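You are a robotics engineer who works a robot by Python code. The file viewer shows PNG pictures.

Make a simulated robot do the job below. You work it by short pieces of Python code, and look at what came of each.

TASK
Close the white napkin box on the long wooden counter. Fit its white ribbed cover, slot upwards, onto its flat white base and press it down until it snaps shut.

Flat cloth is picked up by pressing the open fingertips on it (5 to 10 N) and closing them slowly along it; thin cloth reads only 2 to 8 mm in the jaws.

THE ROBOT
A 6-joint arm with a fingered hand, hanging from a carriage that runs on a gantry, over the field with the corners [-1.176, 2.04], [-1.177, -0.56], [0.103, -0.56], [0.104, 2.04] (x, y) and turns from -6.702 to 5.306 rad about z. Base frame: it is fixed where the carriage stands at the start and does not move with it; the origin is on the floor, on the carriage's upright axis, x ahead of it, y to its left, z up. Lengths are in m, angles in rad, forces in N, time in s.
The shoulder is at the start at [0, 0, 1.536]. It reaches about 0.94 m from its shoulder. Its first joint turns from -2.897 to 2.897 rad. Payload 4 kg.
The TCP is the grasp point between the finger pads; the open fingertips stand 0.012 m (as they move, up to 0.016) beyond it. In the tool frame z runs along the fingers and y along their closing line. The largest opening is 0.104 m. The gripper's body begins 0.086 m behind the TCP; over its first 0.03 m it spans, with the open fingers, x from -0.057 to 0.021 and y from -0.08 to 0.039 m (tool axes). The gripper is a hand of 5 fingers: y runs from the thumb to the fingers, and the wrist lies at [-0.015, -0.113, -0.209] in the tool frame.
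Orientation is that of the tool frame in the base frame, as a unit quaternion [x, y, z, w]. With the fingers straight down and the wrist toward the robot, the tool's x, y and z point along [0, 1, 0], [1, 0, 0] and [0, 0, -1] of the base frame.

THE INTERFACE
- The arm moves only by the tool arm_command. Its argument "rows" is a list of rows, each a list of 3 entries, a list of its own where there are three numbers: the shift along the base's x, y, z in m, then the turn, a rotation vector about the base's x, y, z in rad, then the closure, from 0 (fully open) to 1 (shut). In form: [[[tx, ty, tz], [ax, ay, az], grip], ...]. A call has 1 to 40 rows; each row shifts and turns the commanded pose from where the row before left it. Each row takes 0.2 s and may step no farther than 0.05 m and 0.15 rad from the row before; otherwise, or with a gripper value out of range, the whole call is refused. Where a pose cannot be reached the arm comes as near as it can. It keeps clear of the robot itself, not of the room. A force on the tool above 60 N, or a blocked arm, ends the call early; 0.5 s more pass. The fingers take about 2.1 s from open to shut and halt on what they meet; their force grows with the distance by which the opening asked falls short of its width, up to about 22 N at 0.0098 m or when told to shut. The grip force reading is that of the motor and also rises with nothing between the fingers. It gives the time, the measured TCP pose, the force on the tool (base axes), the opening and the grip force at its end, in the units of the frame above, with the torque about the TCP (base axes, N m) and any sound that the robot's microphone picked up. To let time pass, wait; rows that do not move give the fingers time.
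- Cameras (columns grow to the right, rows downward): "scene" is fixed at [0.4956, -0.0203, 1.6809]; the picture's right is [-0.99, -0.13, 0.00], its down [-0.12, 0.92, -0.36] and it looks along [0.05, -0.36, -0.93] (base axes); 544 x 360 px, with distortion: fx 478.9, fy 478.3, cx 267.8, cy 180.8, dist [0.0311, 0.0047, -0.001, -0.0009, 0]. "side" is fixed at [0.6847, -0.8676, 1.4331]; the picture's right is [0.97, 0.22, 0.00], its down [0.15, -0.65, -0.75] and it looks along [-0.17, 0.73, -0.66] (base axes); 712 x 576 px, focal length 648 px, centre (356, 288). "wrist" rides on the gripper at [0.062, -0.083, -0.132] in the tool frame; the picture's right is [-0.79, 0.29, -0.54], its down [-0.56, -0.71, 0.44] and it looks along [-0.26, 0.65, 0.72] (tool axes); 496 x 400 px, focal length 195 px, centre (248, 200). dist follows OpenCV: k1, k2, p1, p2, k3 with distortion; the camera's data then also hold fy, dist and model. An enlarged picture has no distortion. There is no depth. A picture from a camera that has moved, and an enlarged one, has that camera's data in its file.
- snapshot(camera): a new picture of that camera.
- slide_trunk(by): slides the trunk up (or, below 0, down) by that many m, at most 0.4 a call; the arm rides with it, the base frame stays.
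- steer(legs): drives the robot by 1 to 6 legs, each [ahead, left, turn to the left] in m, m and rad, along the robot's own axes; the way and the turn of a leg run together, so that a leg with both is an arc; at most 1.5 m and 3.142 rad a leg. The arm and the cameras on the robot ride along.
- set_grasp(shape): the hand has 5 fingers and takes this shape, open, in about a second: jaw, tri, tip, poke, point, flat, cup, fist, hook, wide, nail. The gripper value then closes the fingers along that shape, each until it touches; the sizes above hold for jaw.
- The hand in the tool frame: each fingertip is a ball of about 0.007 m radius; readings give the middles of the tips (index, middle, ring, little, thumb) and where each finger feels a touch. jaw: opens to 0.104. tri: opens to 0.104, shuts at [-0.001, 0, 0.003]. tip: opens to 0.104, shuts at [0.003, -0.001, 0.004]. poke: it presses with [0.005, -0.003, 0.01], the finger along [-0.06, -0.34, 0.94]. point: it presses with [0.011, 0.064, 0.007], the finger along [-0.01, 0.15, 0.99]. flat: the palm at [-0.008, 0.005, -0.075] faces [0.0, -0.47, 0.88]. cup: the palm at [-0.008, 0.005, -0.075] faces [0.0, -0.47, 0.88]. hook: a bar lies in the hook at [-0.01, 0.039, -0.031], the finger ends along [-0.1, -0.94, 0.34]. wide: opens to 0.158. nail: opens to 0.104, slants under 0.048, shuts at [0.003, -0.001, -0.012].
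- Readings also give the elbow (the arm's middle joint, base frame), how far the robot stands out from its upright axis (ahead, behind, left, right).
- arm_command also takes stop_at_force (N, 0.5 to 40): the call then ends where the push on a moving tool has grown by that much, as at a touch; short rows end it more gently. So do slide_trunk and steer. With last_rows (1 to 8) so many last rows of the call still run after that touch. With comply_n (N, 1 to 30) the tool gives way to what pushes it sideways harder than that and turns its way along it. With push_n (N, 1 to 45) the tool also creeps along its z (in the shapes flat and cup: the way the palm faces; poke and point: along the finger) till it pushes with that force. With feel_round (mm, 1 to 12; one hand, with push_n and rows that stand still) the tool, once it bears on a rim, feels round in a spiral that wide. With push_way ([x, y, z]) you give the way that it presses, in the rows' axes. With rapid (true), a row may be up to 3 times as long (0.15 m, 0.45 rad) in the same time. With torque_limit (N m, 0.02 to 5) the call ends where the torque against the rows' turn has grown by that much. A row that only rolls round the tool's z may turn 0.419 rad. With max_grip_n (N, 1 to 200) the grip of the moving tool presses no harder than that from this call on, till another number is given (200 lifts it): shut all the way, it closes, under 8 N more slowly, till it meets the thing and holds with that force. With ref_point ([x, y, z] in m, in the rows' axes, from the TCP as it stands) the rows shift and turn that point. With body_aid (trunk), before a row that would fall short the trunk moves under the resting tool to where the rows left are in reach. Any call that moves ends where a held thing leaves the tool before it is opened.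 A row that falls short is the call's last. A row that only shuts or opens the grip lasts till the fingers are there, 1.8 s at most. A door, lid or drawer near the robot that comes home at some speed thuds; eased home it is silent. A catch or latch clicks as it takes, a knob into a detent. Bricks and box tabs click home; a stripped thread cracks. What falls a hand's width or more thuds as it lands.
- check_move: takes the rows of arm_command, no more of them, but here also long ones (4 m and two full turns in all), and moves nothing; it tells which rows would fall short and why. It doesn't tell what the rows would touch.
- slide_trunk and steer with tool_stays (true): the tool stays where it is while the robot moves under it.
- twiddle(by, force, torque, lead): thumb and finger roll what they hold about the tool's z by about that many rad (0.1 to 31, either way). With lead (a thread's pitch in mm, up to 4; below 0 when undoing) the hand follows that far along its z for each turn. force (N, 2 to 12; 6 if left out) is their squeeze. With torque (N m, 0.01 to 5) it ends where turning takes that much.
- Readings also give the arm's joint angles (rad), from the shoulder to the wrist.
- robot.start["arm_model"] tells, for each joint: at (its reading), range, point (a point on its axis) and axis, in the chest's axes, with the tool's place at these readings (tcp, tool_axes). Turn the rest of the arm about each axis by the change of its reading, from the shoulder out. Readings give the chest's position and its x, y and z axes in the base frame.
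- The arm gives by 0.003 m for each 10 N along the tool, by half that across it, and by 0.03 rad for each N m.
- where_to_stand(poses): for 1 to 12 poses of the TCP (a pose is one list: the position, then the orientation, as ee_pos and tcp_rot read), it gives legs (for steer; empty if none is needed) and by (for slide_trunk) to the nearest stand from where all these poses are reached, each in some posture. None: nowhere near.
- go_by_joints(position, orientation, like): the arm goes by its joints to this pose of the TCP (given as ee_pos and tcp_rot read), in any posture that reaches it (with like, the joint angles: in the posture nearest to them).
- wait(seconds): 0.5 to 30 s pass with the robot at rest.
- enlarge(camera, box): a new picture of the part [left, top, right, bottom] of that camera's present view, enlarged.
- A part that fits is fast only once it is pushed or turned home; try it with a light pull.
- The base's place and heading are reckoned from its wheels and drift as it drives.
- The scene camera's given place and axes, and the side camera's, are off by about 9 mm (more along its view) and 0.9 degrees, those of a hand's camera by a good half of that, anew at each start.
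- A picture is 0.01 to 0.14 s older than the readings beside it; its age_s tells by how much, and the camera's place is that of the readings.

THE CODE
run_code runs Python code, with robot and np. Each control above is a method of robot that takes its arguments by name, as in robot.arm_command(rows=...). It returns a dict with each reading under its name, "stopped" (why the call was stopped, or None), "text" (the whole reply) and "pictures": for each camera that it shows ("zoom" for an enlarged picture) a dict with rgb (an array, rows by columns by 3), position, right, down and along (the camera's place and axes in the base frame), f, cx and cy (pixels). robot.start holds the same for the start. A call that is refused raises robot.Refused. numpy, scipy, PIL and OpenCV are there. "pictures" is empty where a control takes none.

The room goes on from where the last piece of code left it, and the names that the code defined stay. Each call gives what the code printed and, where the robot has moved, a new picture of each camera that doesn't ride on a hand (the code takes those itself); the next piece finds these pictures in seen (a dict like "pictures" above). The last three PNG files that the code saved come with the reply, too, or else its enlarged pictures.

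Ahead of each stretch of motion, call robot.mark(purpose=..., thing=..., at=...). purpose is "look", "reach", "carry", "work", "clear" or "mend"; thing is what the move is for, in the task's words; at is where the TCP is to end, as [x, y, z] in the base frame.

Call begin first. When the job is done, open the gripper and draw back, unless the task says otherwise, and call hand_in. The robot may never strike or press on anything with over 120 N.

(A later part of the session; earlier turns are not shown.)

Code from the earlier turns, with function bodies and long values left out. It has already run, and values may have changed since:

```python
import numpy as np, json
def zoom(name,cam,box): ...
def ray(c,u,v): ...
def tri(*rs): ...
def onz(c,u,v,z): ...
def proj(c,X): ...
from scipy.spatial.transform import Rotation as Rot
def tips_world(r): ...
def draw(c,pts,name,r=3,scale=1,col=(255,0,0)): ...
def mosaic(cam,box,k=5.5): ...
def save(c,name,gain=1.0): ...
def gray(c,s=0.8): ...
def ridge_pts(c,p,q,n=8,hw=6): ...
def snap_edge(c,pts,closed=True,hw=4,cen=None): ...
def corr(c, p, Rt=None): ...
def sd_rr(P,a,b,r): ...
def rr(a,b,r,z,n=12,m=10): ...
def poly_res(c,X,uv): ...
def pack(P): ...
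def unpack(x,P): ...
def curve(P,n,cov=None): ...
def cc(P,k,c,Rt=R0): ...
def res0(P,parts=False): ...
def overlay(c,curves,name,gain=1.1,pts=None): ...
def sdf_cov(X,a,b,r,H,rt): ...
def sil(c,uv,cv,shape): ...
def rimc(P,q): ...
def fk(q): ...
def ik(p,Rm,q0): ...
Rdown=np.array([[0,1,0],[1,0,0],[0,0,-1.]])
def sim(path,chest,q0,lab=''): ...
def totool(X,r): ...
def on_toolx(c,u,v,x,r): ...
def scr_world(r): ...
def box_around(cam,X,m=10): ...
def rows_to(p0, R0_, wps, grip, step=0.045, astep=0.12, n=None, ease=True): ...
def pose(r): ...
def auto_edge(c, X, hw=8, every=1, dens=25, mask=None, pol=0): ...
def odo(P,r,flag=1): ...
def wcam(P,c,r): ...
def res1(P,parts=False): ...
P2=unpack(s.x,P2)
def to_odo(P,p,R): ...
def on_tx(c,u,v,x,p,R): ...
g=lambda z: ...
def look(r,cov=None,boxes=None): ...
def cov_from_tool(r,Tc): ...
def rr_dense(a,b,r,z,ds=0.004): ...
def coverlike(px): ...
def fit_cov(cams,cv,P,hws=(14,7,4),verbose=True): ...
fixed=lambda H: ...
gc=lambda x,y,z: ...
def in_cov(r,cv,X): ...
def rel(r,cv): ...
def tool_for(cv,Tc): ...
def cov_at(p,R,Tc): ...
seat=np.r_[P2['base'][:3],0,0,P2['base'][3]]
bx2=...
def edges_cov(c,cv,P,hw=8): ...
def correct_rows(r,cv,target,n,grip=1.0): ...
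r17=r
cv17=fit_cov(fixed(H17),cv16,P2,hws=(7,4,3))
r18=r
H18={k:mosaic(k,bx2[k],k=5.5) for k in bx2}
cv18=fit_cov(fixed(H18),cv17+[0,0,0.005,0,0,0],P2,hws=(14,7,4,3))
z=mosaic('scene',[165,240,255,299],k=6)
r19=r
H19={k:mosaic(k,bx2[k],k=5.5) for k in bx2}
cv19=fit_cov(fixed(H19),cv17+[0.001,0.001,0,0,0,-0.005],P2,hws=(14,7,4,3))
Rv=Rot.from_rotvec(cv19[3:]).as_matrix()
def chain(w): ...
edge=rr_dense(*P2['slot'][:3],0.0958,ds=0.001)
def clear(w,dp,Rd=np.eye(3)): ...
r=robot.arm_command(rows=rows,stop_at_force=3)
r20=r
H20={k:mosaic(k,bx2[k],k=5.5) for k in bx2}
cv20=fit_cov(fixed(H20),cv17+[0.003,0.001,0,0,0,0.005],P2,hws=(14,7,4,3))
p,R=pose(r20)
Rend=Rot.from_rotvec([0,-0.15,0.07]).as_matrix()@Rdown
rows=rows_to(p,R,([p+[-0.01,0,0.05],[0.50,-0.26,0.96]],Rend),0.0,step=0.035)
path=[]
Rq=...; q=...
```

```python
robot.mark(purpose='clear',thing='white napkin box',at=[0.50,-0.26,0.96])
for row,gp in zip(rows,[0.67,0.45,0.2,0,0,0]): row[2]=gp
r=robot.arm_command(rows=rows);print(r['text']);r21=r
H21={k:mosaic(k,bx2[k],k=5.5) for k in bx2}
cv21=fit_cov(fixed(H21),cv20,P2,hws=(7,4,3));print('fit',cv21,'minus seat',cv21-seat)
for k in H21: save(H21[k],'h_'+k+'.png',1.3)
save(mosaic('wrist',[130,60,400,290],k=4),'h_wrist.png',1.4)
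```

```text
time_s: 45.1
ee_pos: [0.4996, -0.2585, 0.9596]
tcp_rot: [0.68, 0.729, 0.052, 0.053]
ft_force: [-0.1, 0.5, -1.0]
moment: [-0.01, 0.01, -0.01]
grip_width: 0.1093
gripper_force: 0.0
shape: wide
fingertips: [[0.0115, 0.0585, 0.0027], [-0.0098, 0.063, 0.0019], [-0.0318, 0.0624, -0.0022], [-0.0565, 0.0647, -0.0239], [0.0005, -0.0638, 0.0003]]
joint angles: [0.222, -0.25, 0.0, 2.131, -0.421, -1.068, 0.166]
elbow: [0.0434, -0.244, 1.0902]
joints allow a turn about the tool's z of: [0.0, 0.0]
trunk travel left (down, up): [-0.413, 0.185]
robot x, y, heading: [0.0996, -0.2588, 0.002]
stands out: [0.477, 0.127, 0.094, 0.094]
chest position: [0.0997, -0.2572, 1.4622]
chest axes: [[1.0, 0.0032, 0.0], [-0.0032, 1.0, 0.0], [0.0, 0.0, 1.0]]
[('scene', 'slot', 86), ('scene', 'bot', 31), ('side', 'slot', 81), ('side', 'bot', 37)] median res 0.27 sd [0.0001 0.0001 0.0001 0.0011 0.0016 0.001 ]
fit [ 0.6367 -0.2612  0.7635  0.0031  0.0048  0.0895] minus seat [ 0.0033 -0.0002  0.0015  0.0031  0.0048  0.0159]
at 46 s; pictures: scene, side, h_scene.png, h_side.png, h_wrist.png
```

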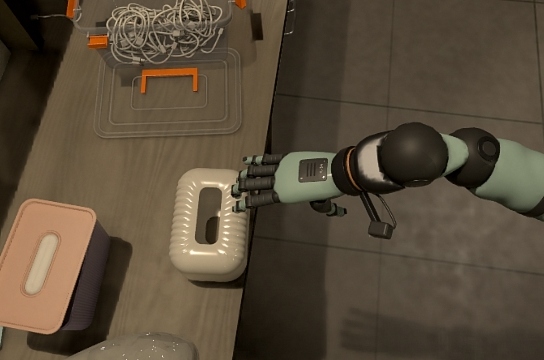

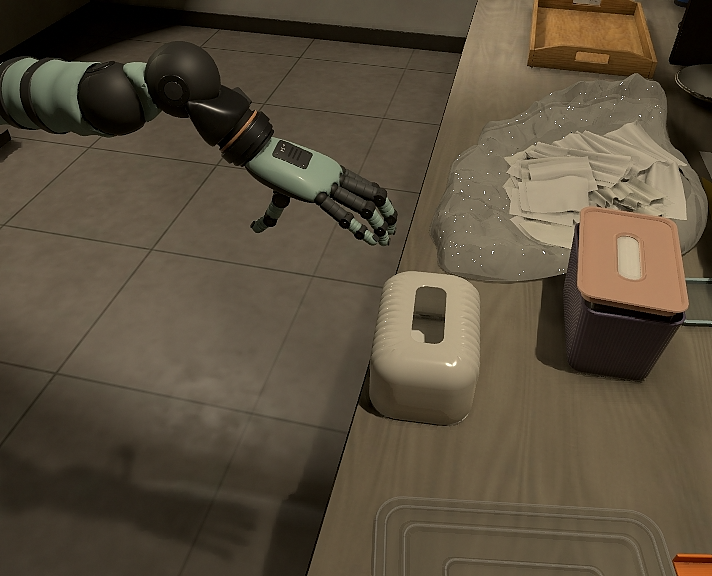

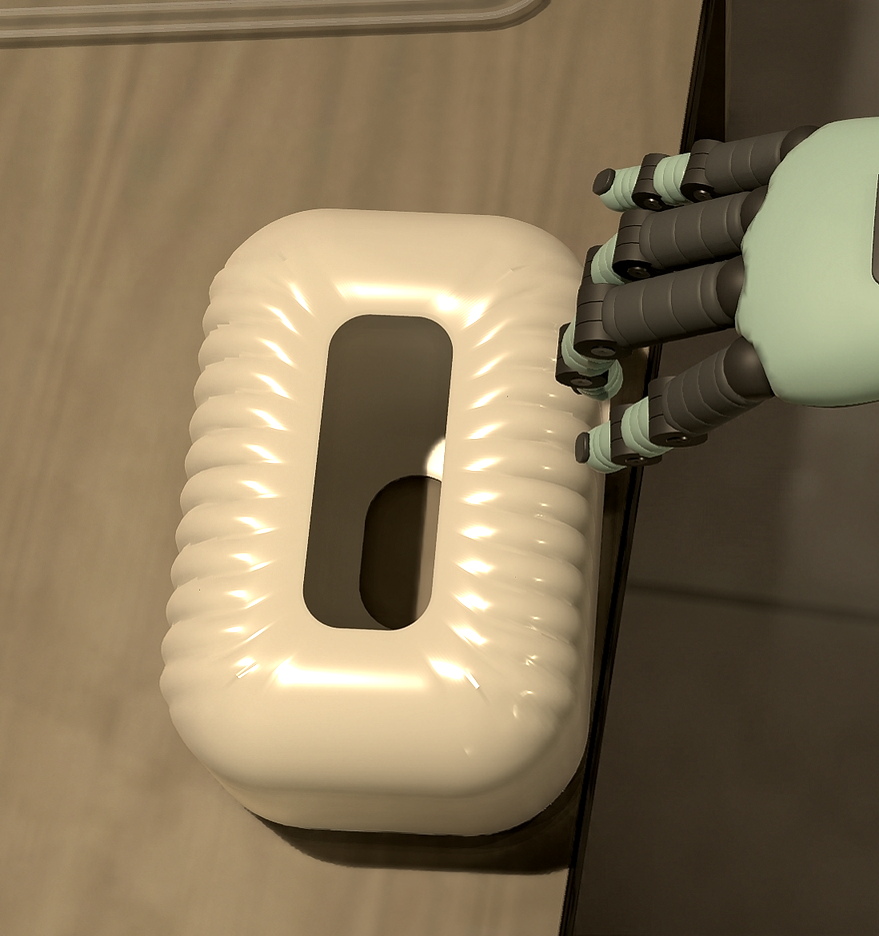

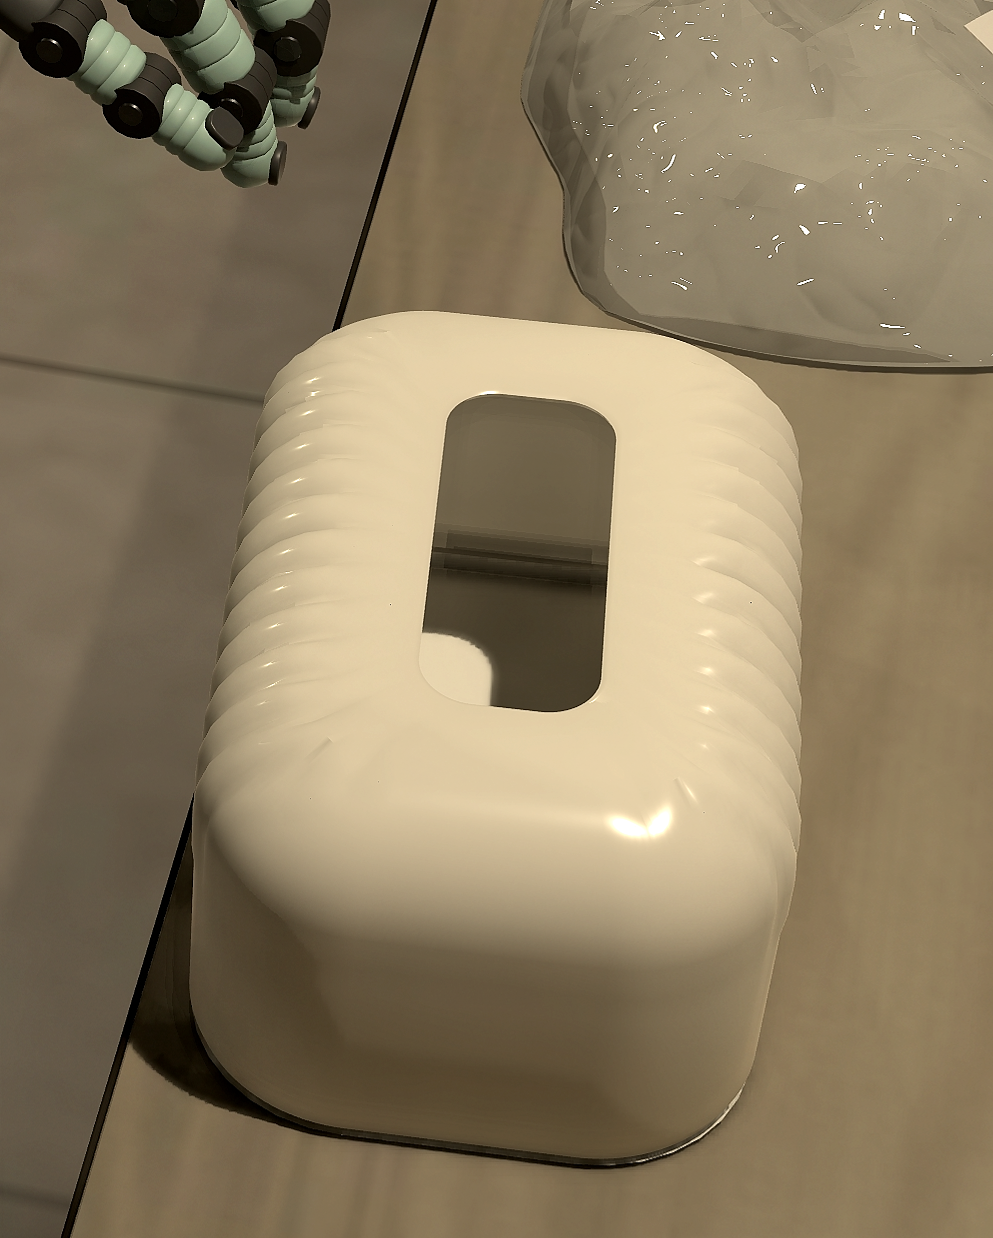

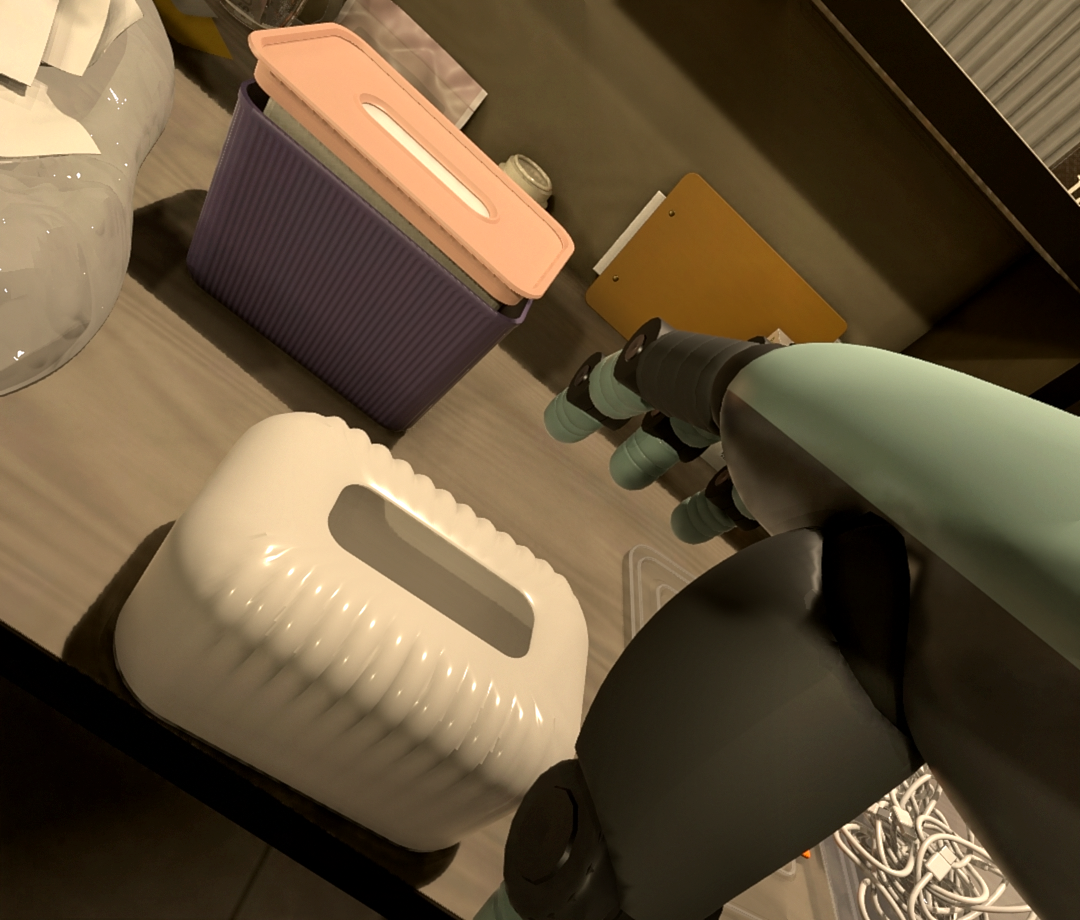

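Request:
hand_in()

```text
Handed in.
```

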